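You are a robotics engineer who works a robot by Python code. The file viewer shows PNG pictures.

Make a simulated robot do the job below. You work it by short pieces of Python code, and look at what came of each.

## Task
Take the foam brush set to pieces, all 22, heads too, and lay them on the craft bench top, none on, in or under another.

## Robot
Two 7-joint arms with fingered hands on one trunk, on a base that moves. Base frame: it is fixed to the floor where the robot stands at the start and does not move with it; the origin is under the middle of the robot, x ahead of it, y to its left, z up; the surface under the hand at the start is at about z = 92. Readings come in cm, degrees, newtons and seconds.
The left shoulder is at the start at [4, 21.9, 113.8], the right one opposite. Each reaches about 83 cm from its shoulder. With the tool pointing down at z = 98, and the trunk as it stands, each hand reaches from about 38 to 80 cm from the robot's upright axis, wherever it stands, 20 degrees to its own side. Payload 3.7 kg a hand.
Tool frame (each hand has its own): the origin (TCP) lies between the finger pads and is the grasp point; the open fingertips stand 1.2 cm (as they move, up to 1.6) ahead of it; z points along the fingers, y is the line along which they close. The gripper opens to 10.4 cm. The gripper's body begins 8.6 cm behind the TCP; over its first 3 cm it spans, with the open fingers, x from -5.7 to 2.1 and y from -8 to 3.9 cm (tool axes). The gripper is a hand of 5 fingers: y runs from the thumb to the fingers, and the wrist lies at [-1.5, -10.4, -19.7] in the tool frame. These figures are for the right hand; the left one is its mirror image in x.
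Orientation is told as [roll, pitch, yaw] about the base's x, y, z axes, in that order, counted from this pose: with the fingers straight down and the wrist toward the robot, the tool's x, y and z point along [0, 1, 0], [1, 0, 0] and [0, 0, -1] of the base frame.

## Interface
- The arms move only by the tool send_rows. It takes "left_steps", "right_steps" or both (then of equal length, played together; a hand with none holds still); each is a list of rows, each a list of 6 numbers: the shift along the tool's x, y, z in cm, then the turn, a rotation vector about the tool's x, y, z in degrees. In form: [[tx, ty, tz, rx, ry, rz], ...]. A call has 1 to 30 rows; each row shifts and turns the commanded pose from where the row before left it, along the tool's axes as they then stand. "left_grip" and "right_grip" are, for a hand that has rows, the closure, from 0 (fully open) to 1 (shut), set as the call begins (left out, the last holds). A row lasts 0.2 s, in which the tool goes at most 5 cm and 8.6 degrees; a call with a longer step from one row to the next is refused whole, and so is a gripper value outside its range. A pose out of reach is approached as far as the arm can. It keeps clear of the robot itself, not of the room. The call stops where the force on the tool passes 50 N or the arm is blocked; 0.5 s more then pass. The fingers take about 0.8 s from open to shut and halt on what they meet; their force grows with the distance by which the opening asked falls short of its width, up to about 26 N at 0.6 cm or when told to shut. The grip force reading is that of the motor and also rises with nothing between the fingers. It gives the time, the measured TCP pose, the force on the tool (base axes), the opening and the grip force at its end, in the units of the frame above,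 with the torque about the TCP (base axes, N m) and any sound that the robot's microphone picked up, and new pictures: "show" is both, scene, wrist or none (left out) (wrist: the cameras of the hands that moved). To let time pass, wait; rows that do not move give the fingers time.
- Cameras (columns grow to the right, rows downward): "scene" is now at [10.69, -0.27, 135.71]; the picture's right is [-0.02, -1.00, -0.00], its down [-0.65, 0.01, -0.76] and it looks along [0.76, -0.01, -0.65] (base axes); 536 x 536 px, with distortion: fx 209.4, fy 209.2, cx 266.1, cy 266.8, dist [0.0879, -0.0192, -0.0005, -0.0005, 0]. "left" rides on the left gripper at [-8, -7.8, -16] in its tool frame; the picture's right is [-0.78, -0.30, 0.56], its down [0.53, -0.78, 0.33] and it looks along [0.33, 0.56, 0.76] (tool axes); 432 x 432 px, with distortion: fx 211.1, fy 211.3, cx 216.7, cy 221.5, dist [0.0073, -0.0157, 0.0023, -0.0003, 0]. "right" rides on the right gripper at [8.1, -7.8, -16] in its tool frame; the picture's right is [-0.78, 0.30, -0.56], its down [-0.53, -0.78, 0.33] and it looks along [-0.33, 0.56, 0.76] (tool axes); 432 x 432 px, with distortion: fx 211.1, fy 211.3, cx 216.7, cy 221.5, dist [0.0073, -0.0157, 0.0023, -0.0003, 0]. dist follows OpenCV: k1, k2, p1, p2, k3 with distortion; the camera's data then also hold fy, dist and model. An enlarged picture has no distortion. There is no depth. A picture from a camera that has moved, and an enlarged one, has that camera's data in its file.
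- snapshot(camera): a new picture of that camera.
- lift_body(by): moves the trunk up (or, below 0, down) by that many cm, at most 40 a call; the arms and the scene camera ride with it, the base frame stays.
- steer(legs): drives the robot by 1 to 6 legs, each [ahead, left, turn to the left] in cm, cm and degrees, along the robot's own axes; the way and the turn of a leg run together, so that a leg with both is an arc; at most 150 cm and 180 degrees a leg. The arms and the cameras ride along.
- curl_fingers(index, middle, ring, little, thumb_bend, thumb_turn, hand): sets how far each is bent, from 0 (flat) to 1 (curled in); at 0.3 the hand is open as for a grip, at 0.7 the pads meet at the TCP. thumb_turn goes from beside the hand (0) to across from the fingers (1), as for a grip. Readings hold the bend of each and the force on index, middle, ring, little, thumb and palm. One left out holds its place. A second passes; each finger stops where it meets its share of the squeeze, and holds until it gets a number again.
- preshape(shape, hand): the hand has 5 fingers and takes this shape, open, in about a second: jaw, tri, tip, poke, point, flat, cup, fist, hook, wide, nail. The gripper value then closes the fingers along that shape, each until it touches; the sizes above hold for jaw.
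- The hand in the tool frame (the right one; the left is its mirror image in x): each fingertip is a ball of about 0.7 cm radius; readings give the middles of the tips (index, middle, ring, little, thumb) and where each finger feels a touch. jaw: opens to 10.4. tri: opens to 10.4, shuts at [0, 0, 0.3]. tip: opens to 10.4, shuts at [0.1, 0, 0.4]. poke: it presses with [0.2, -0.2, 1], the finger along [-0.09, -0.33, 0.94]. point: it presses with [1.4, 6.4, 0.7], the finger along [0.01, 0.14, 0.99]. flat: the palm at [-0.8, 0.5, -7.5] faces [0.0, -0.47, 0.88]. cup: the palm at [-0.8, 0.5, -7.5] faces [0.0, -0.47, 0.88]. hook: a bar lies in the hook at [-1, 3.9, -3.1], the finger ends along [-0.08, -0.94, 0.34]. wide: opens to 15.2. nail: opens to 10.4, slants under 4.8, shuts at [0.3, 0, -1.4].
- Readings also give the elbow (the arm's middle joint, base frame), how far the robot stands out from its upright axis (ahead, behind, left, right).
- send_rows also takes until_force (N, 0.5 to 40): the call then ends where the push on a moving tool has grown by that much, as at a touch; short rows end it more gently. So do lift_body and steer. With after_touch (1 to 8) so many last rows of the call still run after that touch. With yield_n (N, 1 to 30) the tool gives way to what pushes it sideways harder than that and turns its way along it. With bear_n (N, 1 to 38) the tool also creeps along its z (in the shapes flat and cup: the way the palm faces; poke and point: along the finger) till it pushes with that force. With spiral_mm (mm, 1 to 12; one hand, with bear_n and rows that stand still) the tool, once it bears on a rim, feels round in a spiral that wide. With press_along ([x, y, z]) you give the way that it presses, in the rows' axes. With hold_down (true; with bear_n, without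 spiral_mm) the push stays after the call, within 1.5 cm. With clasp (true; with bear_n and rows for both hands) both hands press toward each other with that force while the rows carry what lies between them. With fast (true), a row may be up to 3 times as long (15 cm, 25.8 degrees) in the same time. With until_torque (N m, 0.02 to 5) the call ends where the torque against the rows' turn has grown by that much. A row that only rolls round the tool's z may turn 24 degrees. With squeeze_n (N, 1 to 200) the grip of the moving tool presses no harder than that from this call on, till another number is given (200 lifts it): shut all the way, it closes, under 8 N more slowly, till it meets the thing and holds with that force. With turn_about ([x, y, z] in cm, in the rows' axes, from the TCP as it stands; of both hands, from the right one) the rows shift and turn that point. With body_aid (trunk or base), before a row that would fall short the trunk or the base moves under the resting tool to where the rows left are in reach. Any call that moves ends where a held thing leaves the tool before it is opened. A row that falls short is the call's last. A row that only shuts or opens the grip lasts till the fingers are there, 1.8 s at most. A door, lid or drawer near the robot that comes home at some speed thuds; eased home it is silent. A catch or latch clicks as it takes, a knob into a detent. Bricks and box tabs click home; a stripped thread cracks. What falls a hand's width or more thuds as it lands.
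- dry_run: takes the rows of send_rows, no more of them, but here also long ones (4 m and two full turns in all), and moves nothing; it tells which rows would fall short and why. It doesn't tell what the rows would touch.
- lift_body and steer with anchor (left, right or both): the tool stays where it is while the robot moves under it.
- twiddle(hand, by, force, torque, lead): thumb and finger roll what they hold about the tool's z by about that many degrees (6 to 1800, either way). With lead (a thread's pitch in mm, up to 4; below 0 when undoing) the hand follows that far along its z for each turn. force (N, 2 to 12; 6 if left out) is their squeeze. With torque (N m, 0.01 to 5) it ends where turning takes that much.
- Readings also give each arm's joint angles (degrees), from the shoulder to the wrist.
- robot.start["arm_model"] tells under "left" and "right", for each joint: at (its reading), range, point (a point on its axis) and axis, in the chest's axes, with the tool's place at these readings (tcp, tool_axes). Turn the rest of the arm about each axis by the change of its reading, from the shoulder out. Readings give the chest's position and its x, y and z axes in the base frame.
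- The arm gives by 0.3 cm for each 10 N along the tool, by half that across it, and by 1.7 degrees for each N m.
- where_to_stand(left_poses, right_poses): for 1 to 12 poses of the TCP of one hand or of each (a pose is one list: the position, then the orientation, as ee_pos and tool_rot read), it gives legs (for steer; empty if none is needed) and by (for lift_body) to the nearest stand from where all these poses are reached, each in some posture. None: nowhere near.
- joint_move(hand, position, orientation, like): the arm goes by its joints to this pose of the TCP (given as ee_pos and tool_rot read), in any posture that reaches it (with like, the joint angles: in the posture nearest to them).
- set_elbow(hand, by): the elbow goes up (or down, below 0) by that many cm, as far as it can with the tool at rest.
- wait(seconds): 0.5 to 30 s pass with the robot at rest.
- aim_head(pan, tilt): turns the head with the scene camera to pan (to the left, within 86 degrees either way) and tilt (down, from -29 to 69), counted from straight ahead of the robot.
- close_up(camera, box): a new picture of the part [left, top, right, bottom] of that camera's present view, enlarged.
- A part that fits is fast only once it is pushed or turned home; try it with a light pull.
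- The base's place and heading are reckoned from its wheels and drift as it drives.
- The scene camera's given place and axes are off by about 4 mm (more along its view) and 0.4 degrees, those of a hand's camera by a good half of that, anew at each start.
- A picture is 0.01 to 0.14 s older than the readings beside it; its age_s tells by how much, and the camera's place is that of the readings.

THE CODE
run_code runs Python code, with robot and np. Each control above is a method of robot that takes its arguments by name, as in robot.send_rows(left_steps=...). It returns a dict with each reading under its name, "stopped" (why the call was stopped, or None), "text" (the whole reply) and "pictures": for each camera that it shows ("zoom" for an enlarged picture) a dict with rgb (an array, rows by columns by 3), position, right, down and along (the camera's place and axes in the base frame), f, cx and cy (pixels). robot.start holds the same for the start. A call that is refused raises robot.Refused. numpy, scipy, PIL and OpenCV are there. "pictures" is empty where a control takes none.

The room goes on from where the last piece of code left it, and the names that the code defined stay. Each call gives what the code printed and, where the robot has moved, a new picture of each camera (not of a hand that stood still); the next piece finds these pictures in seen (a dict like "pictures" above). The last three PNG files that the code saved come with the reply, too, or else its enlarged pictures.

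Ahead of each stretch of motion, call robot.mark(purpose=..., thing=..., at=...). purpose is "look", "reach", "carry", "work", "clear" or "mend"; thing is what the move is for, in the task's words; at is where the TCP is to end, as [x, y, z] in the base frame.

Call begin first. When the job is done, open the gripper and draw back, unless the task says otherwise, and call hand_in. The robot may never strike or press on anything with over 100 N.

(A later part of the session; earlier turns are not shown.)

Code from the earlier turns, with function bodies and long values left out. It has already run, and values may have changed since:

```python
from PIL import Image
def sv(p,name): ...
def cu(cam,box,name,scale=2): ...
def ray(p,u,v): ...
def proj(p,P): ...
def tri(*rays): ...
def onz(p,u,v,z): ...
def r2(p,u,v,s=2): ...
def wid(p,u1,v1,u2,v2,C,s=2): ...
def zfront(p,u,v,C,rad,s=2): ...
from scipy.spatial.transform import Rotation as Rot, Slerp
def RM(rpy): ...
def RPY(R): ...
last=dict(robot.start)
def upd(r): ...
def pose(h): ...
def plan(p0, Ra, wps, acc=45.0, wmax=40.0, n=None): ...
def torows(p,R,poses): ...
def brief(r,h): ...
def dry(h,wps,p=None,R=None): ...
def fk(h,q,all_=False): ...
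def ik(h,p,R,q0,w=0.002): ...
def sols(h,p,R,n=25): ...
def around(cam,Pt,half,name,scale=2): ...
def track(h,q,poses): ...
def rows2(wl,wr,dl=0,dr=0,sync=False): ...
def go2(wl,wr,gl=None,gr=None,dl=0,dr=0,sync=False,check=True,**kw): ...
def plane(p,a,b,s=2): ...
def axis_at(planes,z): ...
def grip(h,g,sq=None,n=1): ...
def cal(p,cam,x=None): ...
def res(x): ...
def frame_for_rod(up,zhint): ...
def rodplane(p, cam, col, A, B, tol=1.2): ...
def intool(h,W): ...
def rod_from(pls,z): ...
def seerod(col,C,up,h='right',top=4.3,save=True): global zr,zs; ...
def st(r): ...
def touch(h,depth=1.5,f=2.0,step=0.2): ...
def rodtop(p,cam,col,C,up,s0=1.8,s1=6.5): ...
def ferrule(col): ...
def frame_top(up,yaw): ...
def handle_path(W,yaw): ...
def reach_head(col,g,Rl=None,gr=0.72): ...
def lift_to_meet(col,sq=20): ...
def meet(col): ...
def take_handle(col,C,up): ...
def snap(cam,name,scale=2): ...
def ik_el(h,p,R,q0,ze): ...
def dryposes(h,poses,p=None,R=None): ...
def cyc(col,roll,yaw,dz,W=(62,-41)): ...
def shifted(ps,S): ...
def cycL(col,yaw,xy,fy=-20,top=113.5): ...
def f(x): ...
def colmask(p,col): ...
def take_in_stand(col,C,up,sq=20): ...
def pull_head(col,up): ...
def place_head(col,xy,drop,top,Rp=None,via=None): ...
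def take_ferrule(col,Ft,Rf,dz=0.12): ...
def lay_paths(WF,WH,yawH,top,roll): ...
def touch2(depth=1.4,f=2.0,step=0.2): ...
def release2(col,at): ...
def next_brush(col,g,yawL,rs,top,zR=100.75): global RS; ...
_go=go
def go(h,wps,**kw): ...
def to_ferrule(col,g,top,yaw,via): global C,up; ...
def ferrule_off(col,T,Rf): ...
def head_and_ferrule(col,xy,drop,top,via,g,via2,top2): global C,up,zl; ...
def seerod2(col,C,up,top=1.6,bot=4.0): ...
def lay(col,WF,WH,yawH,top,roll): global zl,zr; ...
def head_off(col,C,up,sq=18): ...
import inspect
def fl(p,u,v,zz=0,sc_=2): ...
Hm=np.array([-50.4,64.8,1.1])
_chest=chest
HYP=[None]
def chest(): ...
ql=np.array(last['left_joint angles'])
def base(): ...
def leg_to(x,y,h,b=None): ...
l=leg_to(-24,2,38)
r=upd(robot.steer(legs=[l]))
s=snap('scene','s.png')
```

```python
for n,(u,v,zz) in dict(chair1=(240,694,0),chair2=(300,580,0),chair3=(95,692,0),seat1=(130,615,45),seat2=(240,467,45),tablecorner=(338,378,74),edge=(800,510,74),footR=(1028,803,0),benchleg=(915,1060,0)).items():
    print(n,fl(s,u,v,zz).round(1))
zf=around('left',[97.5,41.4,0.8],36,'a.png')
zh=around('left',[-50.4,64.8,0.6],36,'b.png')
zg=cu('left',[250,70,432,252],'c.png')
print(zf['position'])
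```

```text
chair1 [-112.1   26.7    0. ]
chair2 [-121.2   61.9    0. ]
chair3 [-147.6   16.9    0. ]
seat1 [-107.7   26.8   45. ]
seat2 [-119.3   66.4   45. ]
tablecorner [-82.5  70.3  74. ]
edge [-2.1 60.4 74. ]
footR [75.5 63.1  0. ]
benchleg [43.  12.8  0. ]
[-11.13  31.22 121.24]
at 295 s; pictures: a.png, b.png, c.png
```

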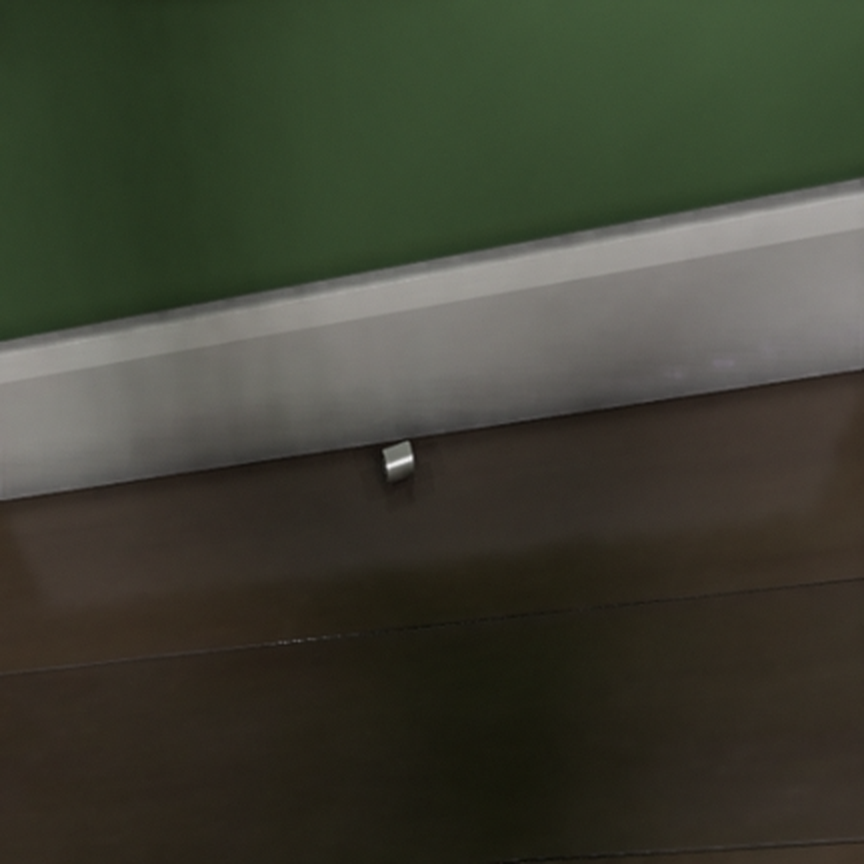

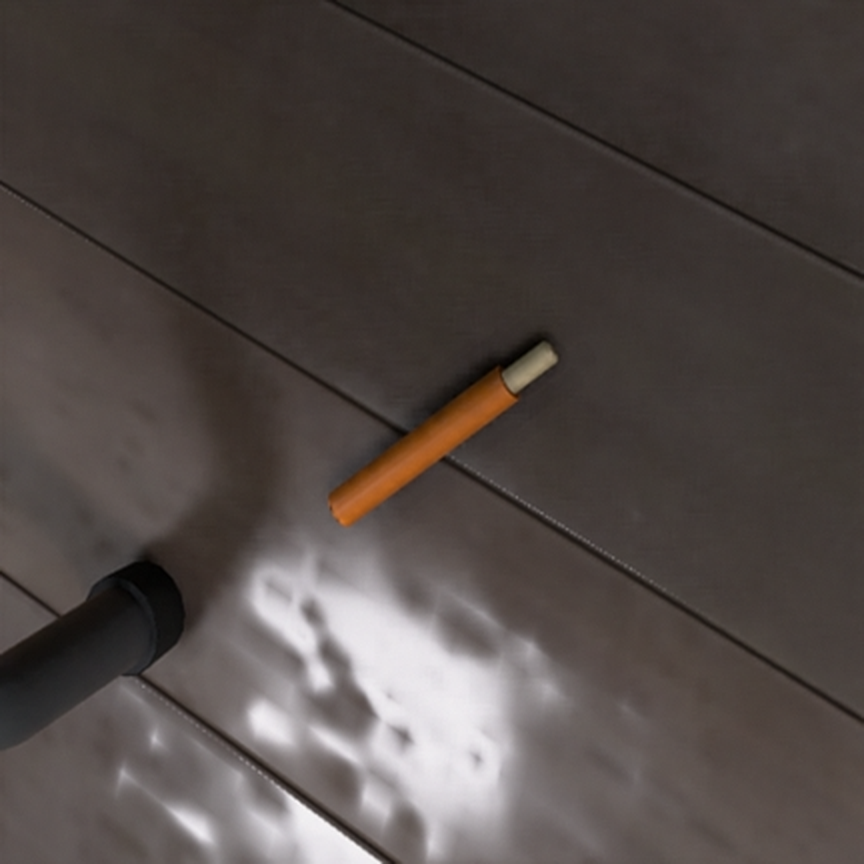

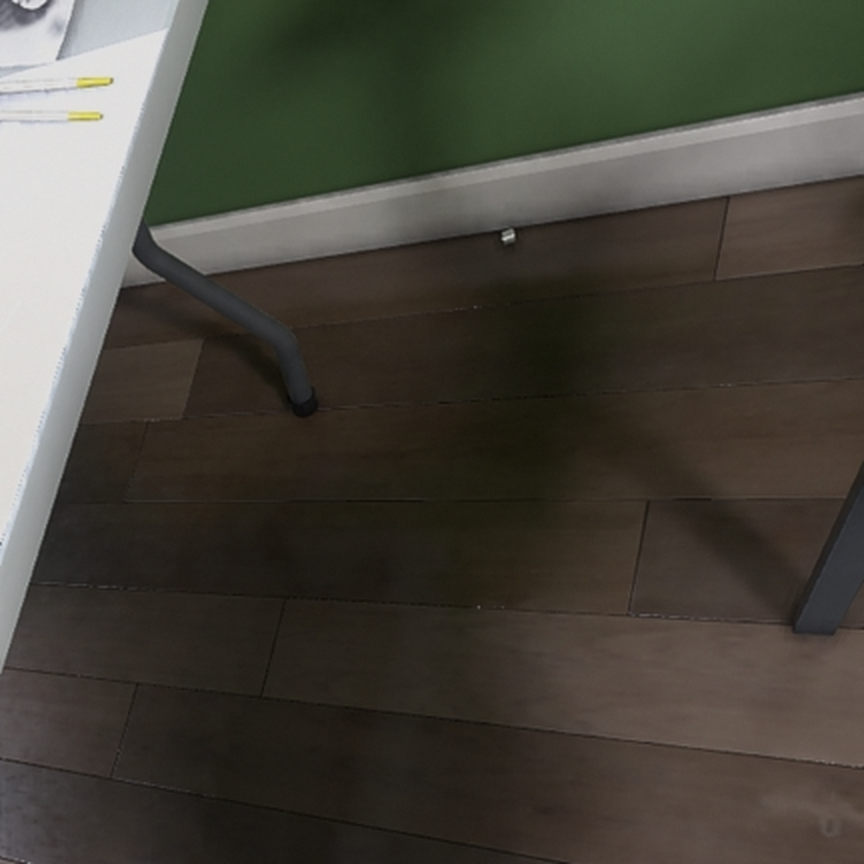

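```python
def flc(p,cam,u,v,zz,sc_=2):
    o,d=r2(cal(p,cam),u,v,sc_);return o+d*(zz-o[2])/d[2]
A=flc(zh,'left',338,512,.6);B=flc(zh,'left',550,352,.5);print(A,B,np.linalg.norm(A-B),np.degrees(np.arctan2(*(B-A)[1::-1])))
print('foot',flc(zh,'left',148,610,1))
print('ferrule',flc(zf,'left',398,461,.8),'skirt',flc(zf,'left',0,498,0),flc(zf,'left',398,440,0),flc(zf,'left',863,369,0))
print('footR',flc(zg,'left',305,408,0),'benchleg',flc(zg,'left',795,631,0),flc(zg,'left',835,634,0))
Hm=(A+B)/2
hdg=38;Rz=Rot.from_euler('z',hdg,degrees=True).as_matrix()
ax=Hm-Rz@np.array([30,33,0]);print(ax)
l=leg_to(ax[0],ax[1],hdg);print(l)
r=upd(robot.steer(legs=[l]));print(r['stopped'],r['robot x, y, heading'],r['clock'])
r=upd(robot.aim_head(pan=20,tilt=58))
s=snap('scene','s.png')
```

```text
[-54.97  68.36   0.6 ] [-45.75  61.12   0.5 ] 11.724661383861902 -38.14225926930234
foot [-61.91  75.36   1.  ]
ferrule [98.14 42.74  0.8 ] skirt [102.01  61.77   0.  ] [100.22  42.91   0.  ] [98.68 24.65  0.  ]
footR [76.51 64.51  0.  ] benchleg [42.92 15.17  0.  ] [42.61 12.36  0.  ]
[-53.69  20.27   0.55]
[-12.176191891770108, 32.88022725532361, 0.20000000000000284]
None [-53.78, 20.43, 37.1] 298.0
at 300 s; pictures: scene, right, left, s.png
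```

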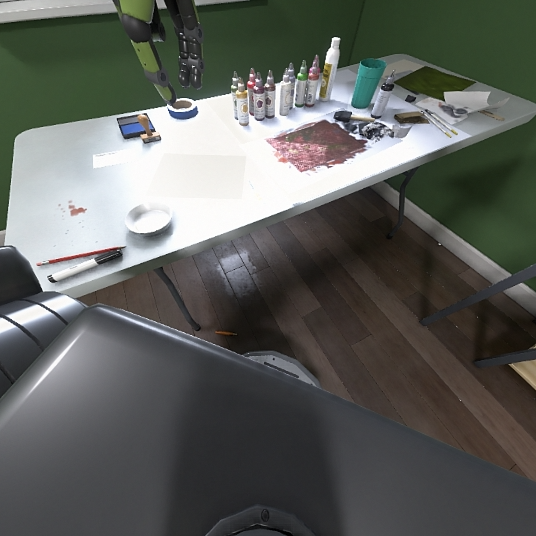

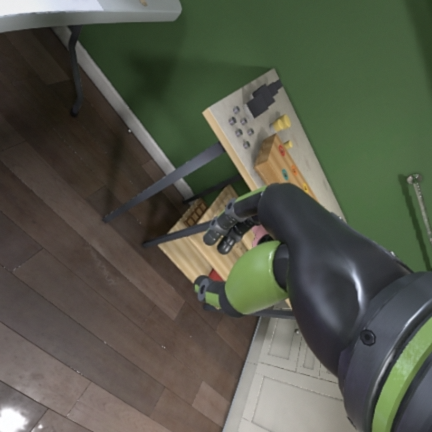

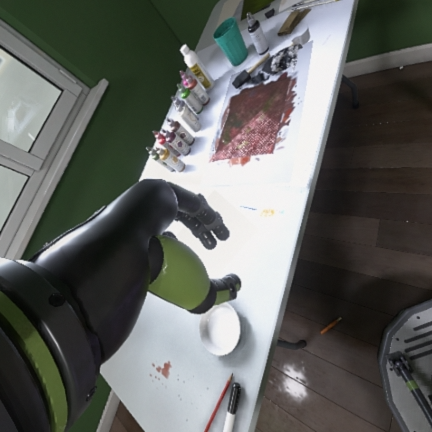

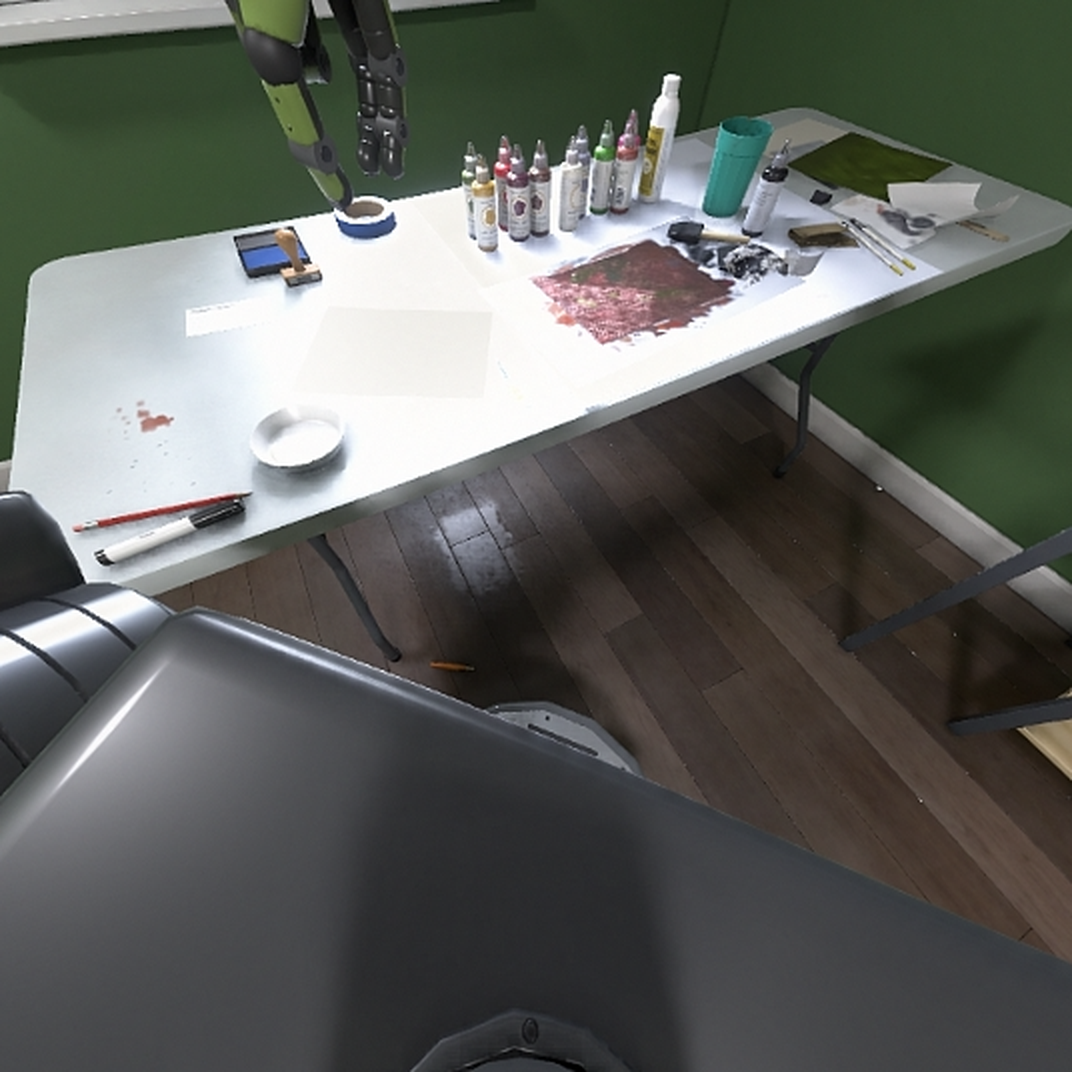

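```python
def Rb(): return Rot.from_euler('z',base()[2],degrees=True).as_matrix()
def W(x,y,z): return Rb()@np.array([x,y,z],float)+np.r_[base()[:2],0]
def rel(p): return Rb().T@(np.array(p,float)-np.r_[base()[:2],0])
ra=np.radians(-5.2);RU=np.array([[np.cos(ra),np.sin(ra),0],[-np.sin(ra),np.cos(ra),0],[0,0,1]])
def room(p): return RU@np.array(p,float)
zh=around('left',Hm,36,'b.png')
print('edge',[room(fl(s,u,v,74)).round(1) for u,v in [(110,585),(400,478),(800,322)]])
q0=np.array(last['left_joint angles']);print(q0,last['left_elbow'],last['left_ee_pos'])
hb=base()[2]
for tgt,yaw in [(W(38,20,42),hb+10),(W(34,28,36),hb+14)]:
  S=sols('left',tgt,RM([0,0,yaw]),20)
  for q1 in S[::2]:
    out=[];worst=99;dev=0
    p0=fk('left',q0)[0]
    for t in np.linspace(0,1,21):
        p,R,pts=fk('left',q0+(q1-q0)*t,True)
        for x,rad in [(pts[3],7),(pts[5],6),(p,5),((pts[3]+pts[5])/2,6),((pts[1]+pts[3])/2,6)]:
            u=room(x);dz=max(u[2]-77,68-u[2],0);dv=max(60.7-u[1],0);worst=min(worst,np.hypot(dz,dv)-rad)
        d=p-p0;e=(tgt-p0)/np.linalg.norm(tgt-p0);dev=max(dev,np.linalg.norm(d-(d@e)*e))
    print(q1.round(0),'clear',round(worst,1),'dev',round(dev,1))
  print()
```

```text
edge [array([-80.9,  61.1,  74. ]), array([-50.1,  61.9,  74. ]), array([18.6, 62.7, 74. ])]
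[141.9  59.9 -88.8 116.6 103.  -99.3  58.3] [-71.45, 68.1, 110.46] [-39.82, 60.87, 105.18]
[-13.  -3.  -2. 100. -12. -50.  14.] clear -4.2 dev 27.6
[ -8.  20. -25. 100. -11. -56.  46.] clear -5.4 dev 21.4
[ -7.  22. -27. 100. -11. -56.  48.] clear -5.2 dev 21.1
[  48.   42. -109.  100.   -0.  -62.  112.] clear -5.0 dev 17.4

[-18.   6.   2.  91.  -5. -37.  18.] clear -5.2 dev 29.9
[ -6.  38. -41.  91. -14. -44.  75.] clear -6.0 dev 23.4
[ 22.  49. -84.  91. -14. -50. 107.] clear -6.0 dev 21.8
at 300 s; pictures: b.png
```

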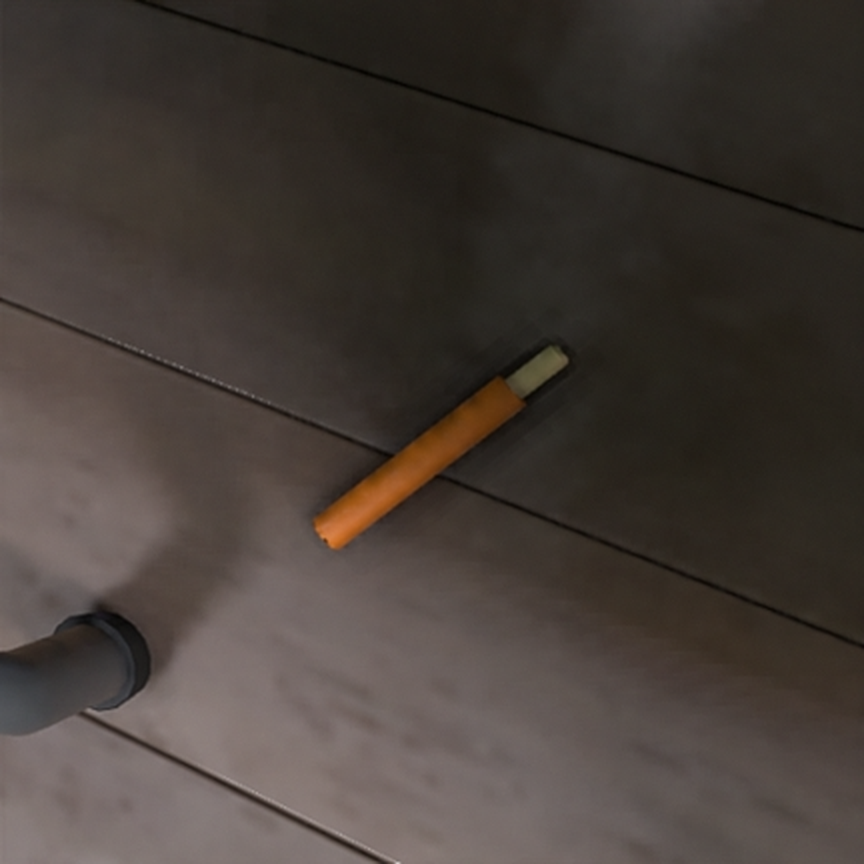

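```python
def simpath(h,wps,q0=None,p=None,R=None,every=3,w=0.01):
    if p is None:p,R=pose(h)
    q=np.array(last[h+'_joint angles']) if q0 is None else q0
    po=plan(p,R,wps)
    for i,(a,A) in enumerate(po):
        q,e=ik(h,a,A,q,w=w);_,_,pts=fk(h,q,True)
        if i%every==0 or i==len(po)-1: print(i,q.round(0),'e',round(e,2),'el v,z',room(pts[3])[1:].round(0),'wr',room(pts[5])[1:].round(0),'tcp',room(a)[1:].round(0))
    return q
def RR(r,p,y): return RM([r,p,y+base()[2]])
wps=[(W(40,2,95),RR(0,-8,-12),25,8),(W(40,2,56),RR(0,-8,-12),25,0)]
q=simpath('left',wps)
d=dry('left',wps)
```

```text
0 [141.  59. -89. 118. 103. -98.  60.] e 0.0 el v,z [ 61. 111.] wr [ 50. 124.] tcp [ 56. 105.]
3 [134.  44. -91. 124.  94. -85.  75.] e 0.0 el v,z [ 61. 114.] wr [ 44. 118.] tcp [50. 99.]
6 [123.  28. -99. 128.  72. -77.  93.] e 0.01 el v,z [ 61. 112.] wr [ 39. 107.] tcp [44. 89.]
9 [ 104.   23. -113.  131.   42.  -77.  108.] e 0.01 el v,z [ 62. 103.] wr [39. 92.] tcp [44. 74.]
12 [  85.   18. -126.  120.   18.  -75.  116.] e 0.01 el v,z [61. 93.] wr [39. 78.] tcp [44. 60.]
14 [  80.   17. -128.  114.   14.  -73.  118.] e 0.0 el v,z [60. 90.] wr [39. 74.] tcp [44. 56.]
15 1 every row is in reach
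left fingertips at the last pose, as now bent (base frame): [[-20.6, 46.4, 55.9], [-21.4, 48.0, 55.9], [-25.5, 47.8, 61.5], [-26.1, 48.7, 62.1], [-25.2, 45.2, 55.4]]
at 300 s; pictures: scene
```

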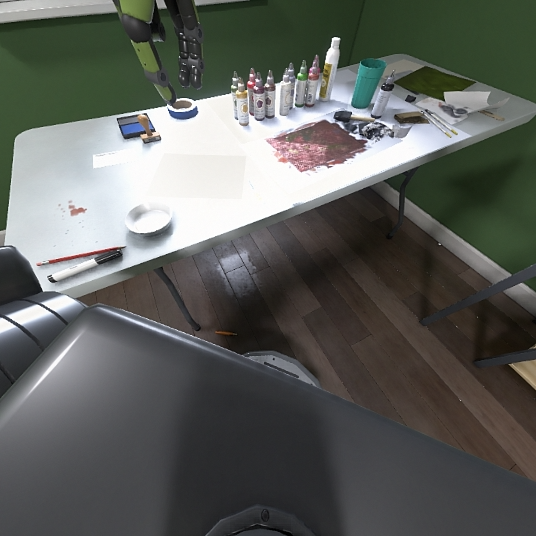

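```python
robot.mark(purpose='mend',thing='handle of the orange brush on the floor',at=[-50.4,64.8,1.1])
wps=[(W(40,2,95),RR(0,-8,-12),25,8),(W(40,2,58),RR(0,-8,-12),25,0)]
r=go('left',wps)
print(r['left_joint angles'],room(r['left_elbow']).round(1),r['chest position'])
```

```text
left t 303.0 stop None pos [-23.03, 46.03, 57.97] rot [0.2, -7.8, 25.1] F [-0.6, 0.8, -0.7] w 3.41 gf 0.1 ff [0.1, 0.0, 0.1, 0.0, 0.1, 0.0]
[82.6, 17.3, -127.3, 117.3, 15.8, -74.0, 117.0] [-50.7  60.7  91.6] [-53.8, 20.42, 96.86]
at 303 s; pictures: scene, left
```

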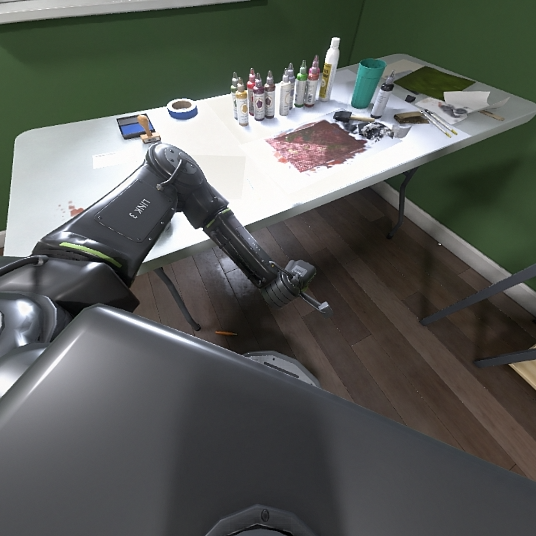

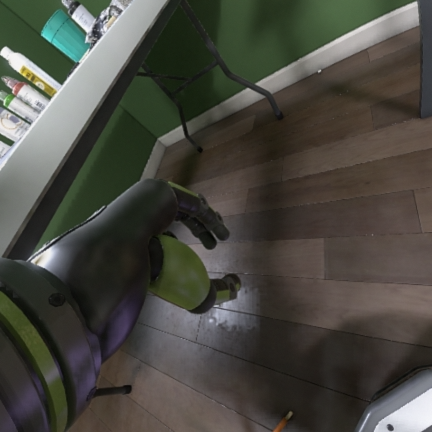

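```python
pL1=snap('left','a.png');print(pL1['position'],room(pL1['position']))
def swivel(h,q,p,R,dirn,n=12,step=8):
    out=[]
    for i in range(n):
        J=np.zeros((6,7));a,A=fk(h,q)
        for k in range(7):
            dq=np.zeros(7);dq[k]=.01;b,B=fk(h,q+dq);J[:,k]=np.r_[b-a,Rot.from_matrix(B@A.T).as_rotvec(degrees=True)]/.01
        N=np.linalg.svd(J)[2][-1]
        e0=fk(h,q,True)[2][3];e1=fk(h,q+N*.1,True)[2][3]
        if i==0: sg=np.sign((e1-e0)[2]*dirn)
        else: sg=np.sign(N@Nprev)
        Nprev=N*sg
        q,e=ik(h,p,R,q+Nprev*step,w=0.01);out.append(q)
    return out
for tgt,Rt in [(W(40,2,58),RR(0,-8,-12)),(W(38,0,46),RR(0,-8,-12))]:
    q,e=ik('left',tgt,Rt,last['left_joint angles'],w=.005)
    for q in [q]+swivel('left',q,tgt,Rt,-1,10,14):
        pts=fk('left',q,True)[2];u=room(pts[3]);print(q.round(0),u.round(1),rel(pts[3]).round(0),'d',np.hypot(max(61-u[1],0),max(u[2]-74,0)).round(1))
    print()
```

```text
[-28.75  34.62  72.6 ] [-31.77  31.87  72.6 ]
[  83.   17. -127.  117.   16.  -74.  117.] [-50.5  60.7  91.7] [34. 30. 92.] d 17.7
[  76.   22. -120.  117.   13.  -76.  109.] [-52.9  61.3  88.6] [33. 32. 89.] d 14.6
[  69.   25. -112.  117.   11.  -77.  101.] [-55.2  61.3  85.5] [31. 34. 85.] d 11.5
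[  61.   27. -104.  117.    9.  -79.   93.] [-57.4  60.7  82.5] [29. 35. 82.] d 8.5
[ 53.  28. -95. 117.   6. -80.  86.] [-59.4  59.7  79.6] [27. 35. 80.] d 5.7
[ 46.  28. -87. 117.   3. -80.  78.] [-61.1  58.1  76.8] [24. 35. 77.] d 4.1
[ 38.  27. -78. 117.   1. -80.  71.] [-62.7  56.1  74.2] [22. 35. 74.] d 5.0
[ 30.  25. -70. 117.  -2. -80.  63.] [-64.1  53.6  71.9] [19. 34. 72.] d 7.4
[ 23.  22. -62. 117.  -5. -80.  55.] [-65.3  50.6  69.7] [16. 33. 70.] d 10.4
[ 16.  19. -55. 117.  -8. -79.  47.] [-66.1  47.2  67.9] [13. 31. 68.] d 13.8
[ 10.  14. -47. 117. -11. -78.  39.] [-66.6  43.4  66.5] [11. 28. 66.] d 17.6

[  66.    9. -132.   98.    4.  -70.  123.] [-49.2  56.1  82.8] [32. 26. 83.] d 10.0
[  60.   14. -124.   98.    1.  -70.  115.] [-52.   56.6  80.4] [30. 28. 80.] d 7.8
[  54.   17. -116.   98.   -3.  -70.  107.] [-54.8  56.5  78. ] [28. 30. 78.] d 6.1
[  47.   20. -107.   98.   -6.  -69.   99.] [-57.4  55.8  75.8] [26. 31. 76.] d 5.5
[ 40.  21. -99.  98.  -9. -69.  92.] [-59.8  54.5  73.7] [23. 32. 74.] d 6.5
[ 33.  22. -90.  98. -12. -67.  84.] [-62.   52.8  71.7] [20. 32. 72.] d 8.2
[ 26.  21. -81.  98. -14. -66.  76.] [-64.   50.7  69.9] [17. 32. 70.] d 10.3
[ 19.  20. -72.  98. -17. -64.  69.] [-65.7  48.1  68.3] [14. 31. 68.] d 12.9
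[ 13.  17. -64.  98. -19. -61.  61.] [-67.   45.1  67. ] [11. 30. 67.] d 15.9
[  7.  14. -55.  98. -21. -59.  53.] [-68.   41.8  66. ] [ 8. 28. 66.] d 19.2
[  1.   9. -47.  98. -23. -56.  45.] [-68.6  38.2  65.4] [ 6. 26. 65.] d 22.8
at 303 s; pictures: a.png
```

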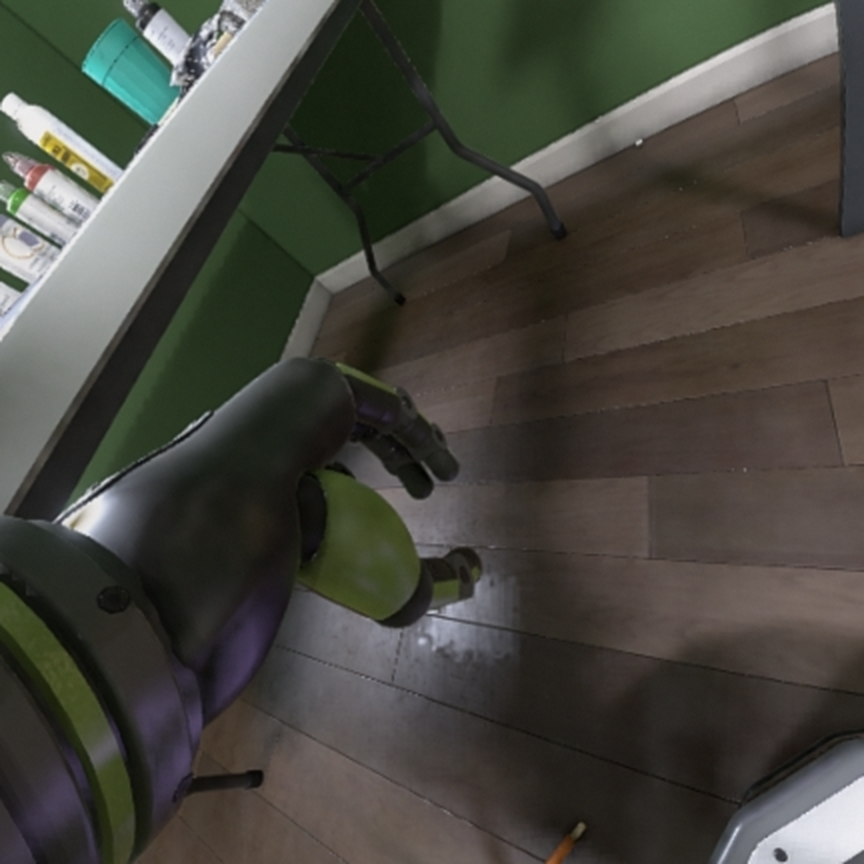

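```python
def onv(p,cam,u,v,vv,sc_=2):
    o,d=r2(cal(p,cam),u,v,sc_);o=room(o);d=room(d);return o+d*(vv-o[1])/d[1]
for n,(u,v) in dict(top1=(130,165),top2=(2,338),bot1=(345,2),bot2=(170,262),bot3=(10,505)).items(): print(n,onv(pL1,'left',u,v,61.3).round(1))
for n,(u,v) in dict(f1=(340,40),f2=(222,235),f3=(75,490)).items(): print(n,onv(pL1,'left',u,v,66).round(1),onv(pL1,'left',u,v,70).round(1))
zb1=cu('scene',[235,325,335,425],'a.png');zb2=cu('left',[340,340,432,432],'b.png')
s0=robot.start['pictures']['scene'];Image.fromarray(s0['rgb']).resize((1072,1072),Image.LANCZOS).save('c.png')
```

```text
top1 [-9.6 61.3 74.2]
top2 [-23.2  61.3  74. ]
bot1 [24.6 61.3 69.4]
bot2 [-13.8  61.3  69.8]
bot3 [-30.7  61.3  70.1]
f1 [27.5 66.  67.2] [34.5 70.  66.5]
f2 [-5.7 66.  67.3] [-2.7 70.  66.6]
f3 [-28.6  66.   67.2] [-28.2  70.   66.6]
at 303 s; pictures: a.png, b.png, c.png
```

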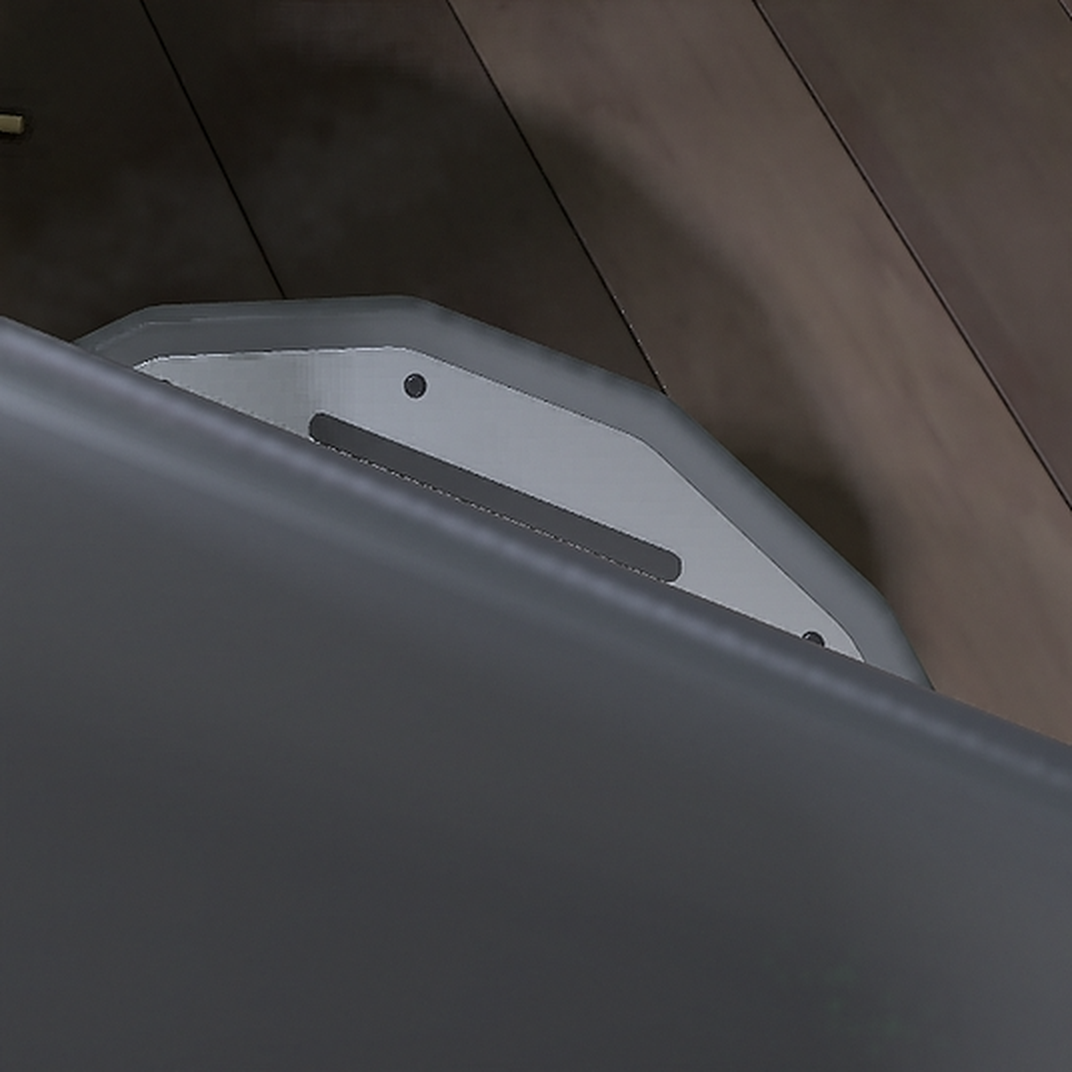

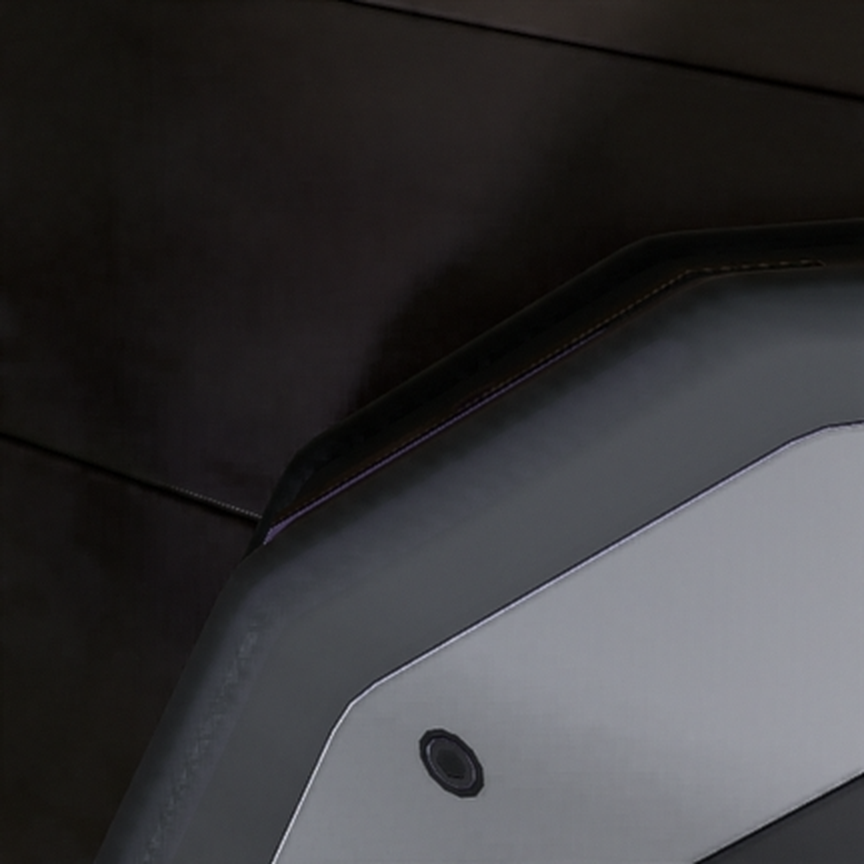

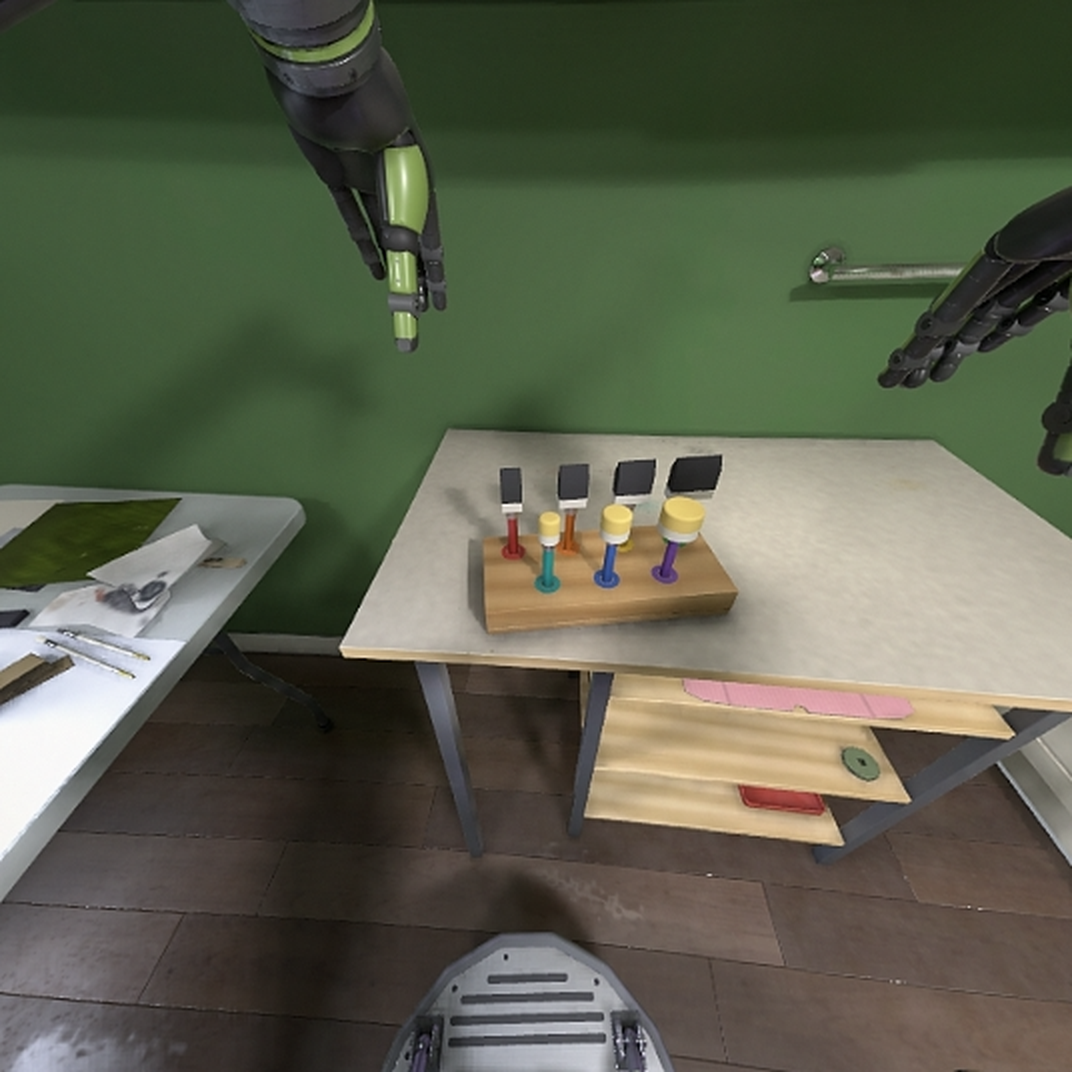

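```python
def tri2(rs):
    A=np.zeros((3,3));b=np.zeros(3)
    for o,d in rs:
        d=d/np.linalg.norm(d);M=np.eye(3)-np.outer(d,d);A+=M;b+=M@o
    x=np.linalg.solve(A,b);return x,[round(float(np.linalg.norm(np.cross(x-o,d/np.linalg.norm(d)))),2) for o,d in rs]
x,e=tri2([r2(cal(zb1,'scene'),415,385),r2(cal(zb2,'left'),451,763)]);print(rel(x),e)
zt=x[2]
for u,v in [(415,297),(665,395),(885,600),(155,305)]: print(rel(flc(zb1,'scene',u,v,zt-1.5)).round(1))
for u,v in [(310,445),(645,238)]: print([rel(flc(zb2,'left',u,v,z_)).round(1) for z_ in (4,8,12)])
for u,v in [(500,933),(552,933),(448,965),(607,965),(410,1020),(645,1020),(385,1068),(673,1068)]: print(flc(s0,'scene',u,v,zt-1.5).round(1))
wps=[(W(42,0,38),RR(0,-14,-12),22,0)]
q=simpath('left',wps,every=1)
```

```text
[22.34  4.06 24.39] [0.09, 0.09]
[25.5  5.1 22.9]
[25.5 -5.  22.9]
[ 21.6 -14.5  22.9]
[21.7 14.5 22.9]
[array([25.7,  5.4,  4. ]), array([25.8,  4.8,  8. ]), array([26. ,  4.3, 12. ])]
[array([25.8, -4.8,  4. ]), array([25.9, -4.8,  8. ]), array([26.1, -4.7, 12. ])]
[25.3  5.3 22.9]
[25.1 -4.6 22.9]
[21.5 14.6 22.9]
[ 20.9 -14.5  22.9]
[15.4 20.1 22.9]
[ 14.6 -19.9  22.9]
[10.6 23.  22.9]
[  9.8 -23.3  22.9]
0 [  81.   16. -128.  115.   14.  -73.  117.] e 0.0 el v,z [60. 91.] wr [38. 75.] tcp [44. 57.]
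1 [  77.   15. -129.  110.   10.  -72.  119.] e 0.0 el v,z [60. 89.] wr [38. 72.] tcp [44. 54.]
2 [  72.   13. -131.  103.    5.  -70.  121.] e 0.0 el v,z [58. 86.] wr [38. 68.] tcp [44. 50.]
3 [  66.   10. -133.   93.    0.  -67.  124.] e 0.01 el v,z [56. 83.] wr [38. 63.] tcp [44. 46.]
4 [  60.    7. -134.   83.   -4.  -64.  127.] e 0.01 el v,z [54. 80.] wr [38. 59.] tcp [44. 42.]
5 [  56.    5. -134.   75.   -7.  -61.  129.] e 0.0 el v,z [53. 78.] wr [38. 56.] tcp [44. 39.]
6 [  55.    4. -135.   72.   -8.  -60.  130.] e 0.0 el v,z [52. 77.] wr [38. 55.] tcp [44. 38.]
at 303 s; pictures: none, as the robot has not moved
```

```python
wps=[(W(42,0,38.5),RR(0,-14,-12),20,0)]
r=go('left',wps)
el=room(r['left_elbow']);print(r['left_joint angles'],el.round(1))
if el[1]<53.5 and not r['stopped']:
    r=upd(robot.lift_body(by=-20.3));print(r['stopped'],r['chest position'],r['stands out'],r['left_ee_pos'],room(r['left_elbow']).round(1),r['trunk travel left (down, up)'])
    r=upd(robot.preshape(shape='nail',hand='left'));print(r['left_fingertips'],r['left_grip_width'],r['left_bend'])
s=snap('scene','s.png')
```

```text
left t 304.9 stop None pos [-20.06, 45.93, 38.66] rot [0.0, -14.0, 24.9] F [-0.4, 0.6, 0.4] w 3.41 gf 0.1 ff [0.0, 0.0, 0.0, 0.0, 0.0, 0.1]
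[46.1, 11.6, -116.8, 74.2, -15.6, -57.8, 115.4] [-54.3  52.7  74.5]
None [-53.89, 20.36, 76.47] [47.6, 47.9, 34.2, 51.6] [-20.26, 45.81, 18.4] [-54.3  52.9  54.2] [-0.2, 47.0]
[[-0.01, 5.72, 0.29], [0.95, -0.39, -4.31], [2.48, -0.72, -5.65], [3.61, -0.74, -6.18], [0.03, -5.93, 0.21]] 9.53 [0.31, 0.91, 0.95, 0.96, 0.32, 1.0]
at 309 s; pictures: scene, right, left, s.png
```

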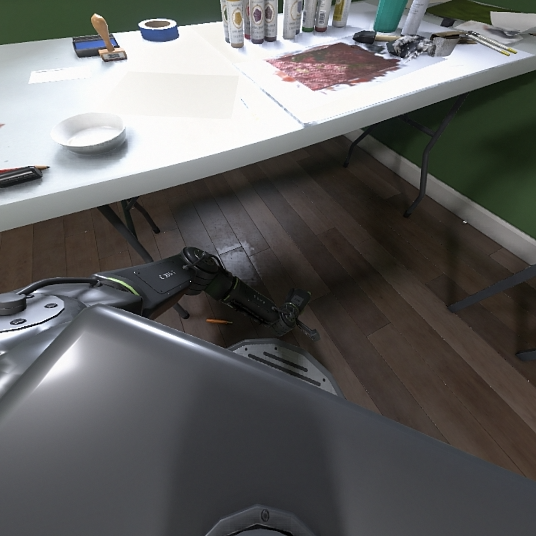

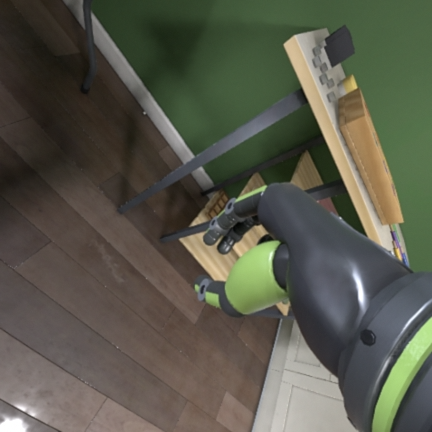

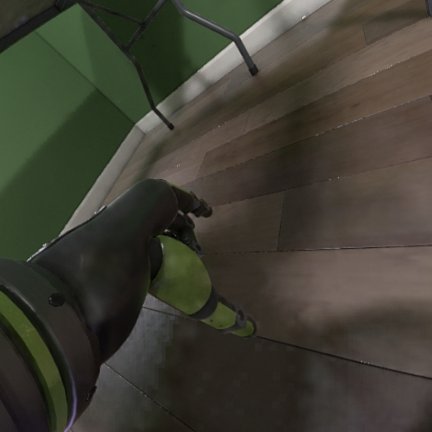

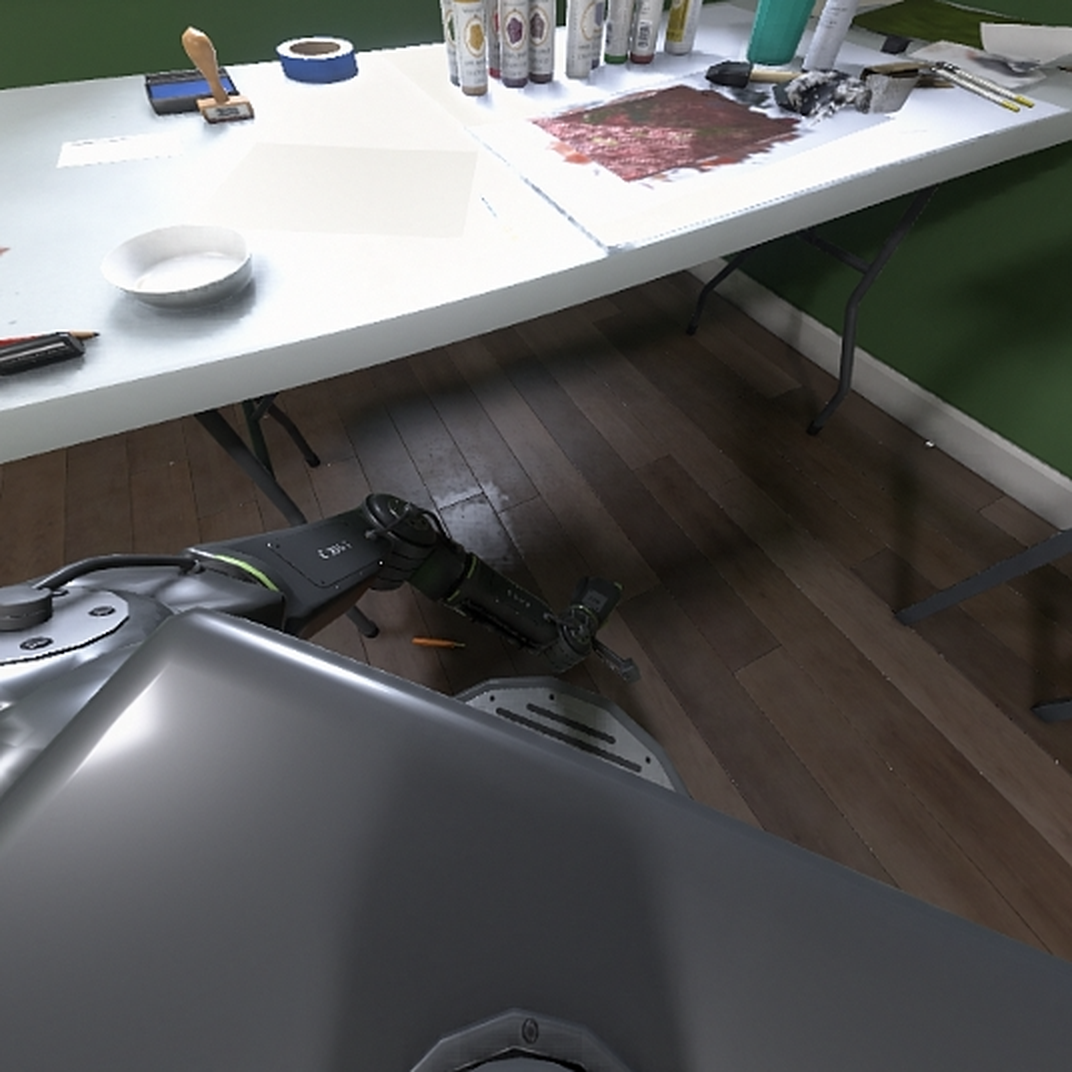

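```python
zs=around('scene',Hm,30,'b.png')
import cv2
def rodends(z,cam,zz=0.6):
    rgb=z['rgb'].astype(int);m=((rgb[...,0]>1.45*rgb[...,1])&(rgb[...,0]>60)&(rgb[...,2]<0.6*rgb[...,1]+8)).astype(np.uint8)
    n,lab,stt,cen=cv2.connectedComponentsWithStats(m);k=1+np.argmax(stt[1:,4]);vv,uu=np.nonzero(lab==k)
    c=cal(z,cam);pts=np.array([onz(c,u,v,zz) for u,v in zip(uu[::5],vv[::5])])
    mu=pts.mean(0);U,S_,Vt=np.linalg.svd(pts-mu,full_matrices=False);d=Vt[0];t=(pts-mu)@d;w=(pts-mu)@Vt[1]
    if d[1]>0:d=-d;t=-t
    return mu+d*np.percentile(t,0.5),mu+d*np.percentile(t,99.5),np.degrees(np.arctan2(d[1],d[0])),np.ptp(w)
a,b,ang,w=rodends(zs,'scene');print(a,b,ang,w,np.linalg.norm(a-b))
G=a+(b-a)/np.linalg.norm(b-a)*5.3;yawG=ang+90
wps=[(W(42,20,14),RR(0,-6,5),25,8),(np.r_[G[:2],6.5],RM([0,0,yawG]),20,0)]
q=simpath('left',wps,every=2)
r=go('left',wps,grip=0.74)
print(r['left_joint angles'],r['left_fingertips'],r['left_grip_width'])
zl=around('left',G,110,'a.png')
```

```text
[-55.1   67.79   0.6 ] [-47.71  61.87   0.6 ] -38.70187927464006 1.4592103578378541 9.461182615399386
0 [  46.   13. -117.   75.  -15.  -58.  116.] e 0.0 el v,z [53. 54.] wr [38. 35.] tcp [45. 18.]
2 [  46.   20. -116.   77.  -15.  -56.  119.] e 0.0 el v,z [55. 55.] wr [42. 34.] tcp [49. 17.]
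4 [  45.   28. -116.   76.  -14.  -52.  124.] e 0.0 el v,z [57. 55.] wr [48. 33.] tcp [56. 15.]
6 [  41.   34. -116.   74.  -17.  -49.  130.] e 0.0 el v,z [58. 55.] wr [51. 31.] tcp [59. 12.]
8 [  36.   38. -116.   71.  -23.  -46.  138.] e 0.01 el v,z [57. 55.] wr [51. 28.] tcp [59.  9.]
10 [  31.   40. -116.   67.  -28.  -44.  146.] e 0.0 el v,z [56. 54.] wr [52. 27.] tcp [60.  7.]
11 [  30.   40. -116.   66.  -29.  -43.  147.] e 0.0 el v,z [56. 54.] wr [52. 26.] tcp [60.  6.]
left t 315.1 stop None pos [-50.74, 64.44, 6.38] rot [0.1, -0.2, 50.9] F [0.3, -0.3, 0.1] w 2.63 gf 0.1 ff [0.1, 0.0, 0.1, 0.1, 0.0, 0.0]
[29.6, 39.9, -116.1, 65.6, -29.1, -43.1, 147.4] [[-0.14, 1.93, -1.47], [0.87, -0.42, -4.7], [2.5, -0.63, -5.48], [3.56, -0.83, -6.1], [-0.21, -2.04, -1.52]] 2.63
at 315 s; pictures: scene, left, b.png, a.png
```

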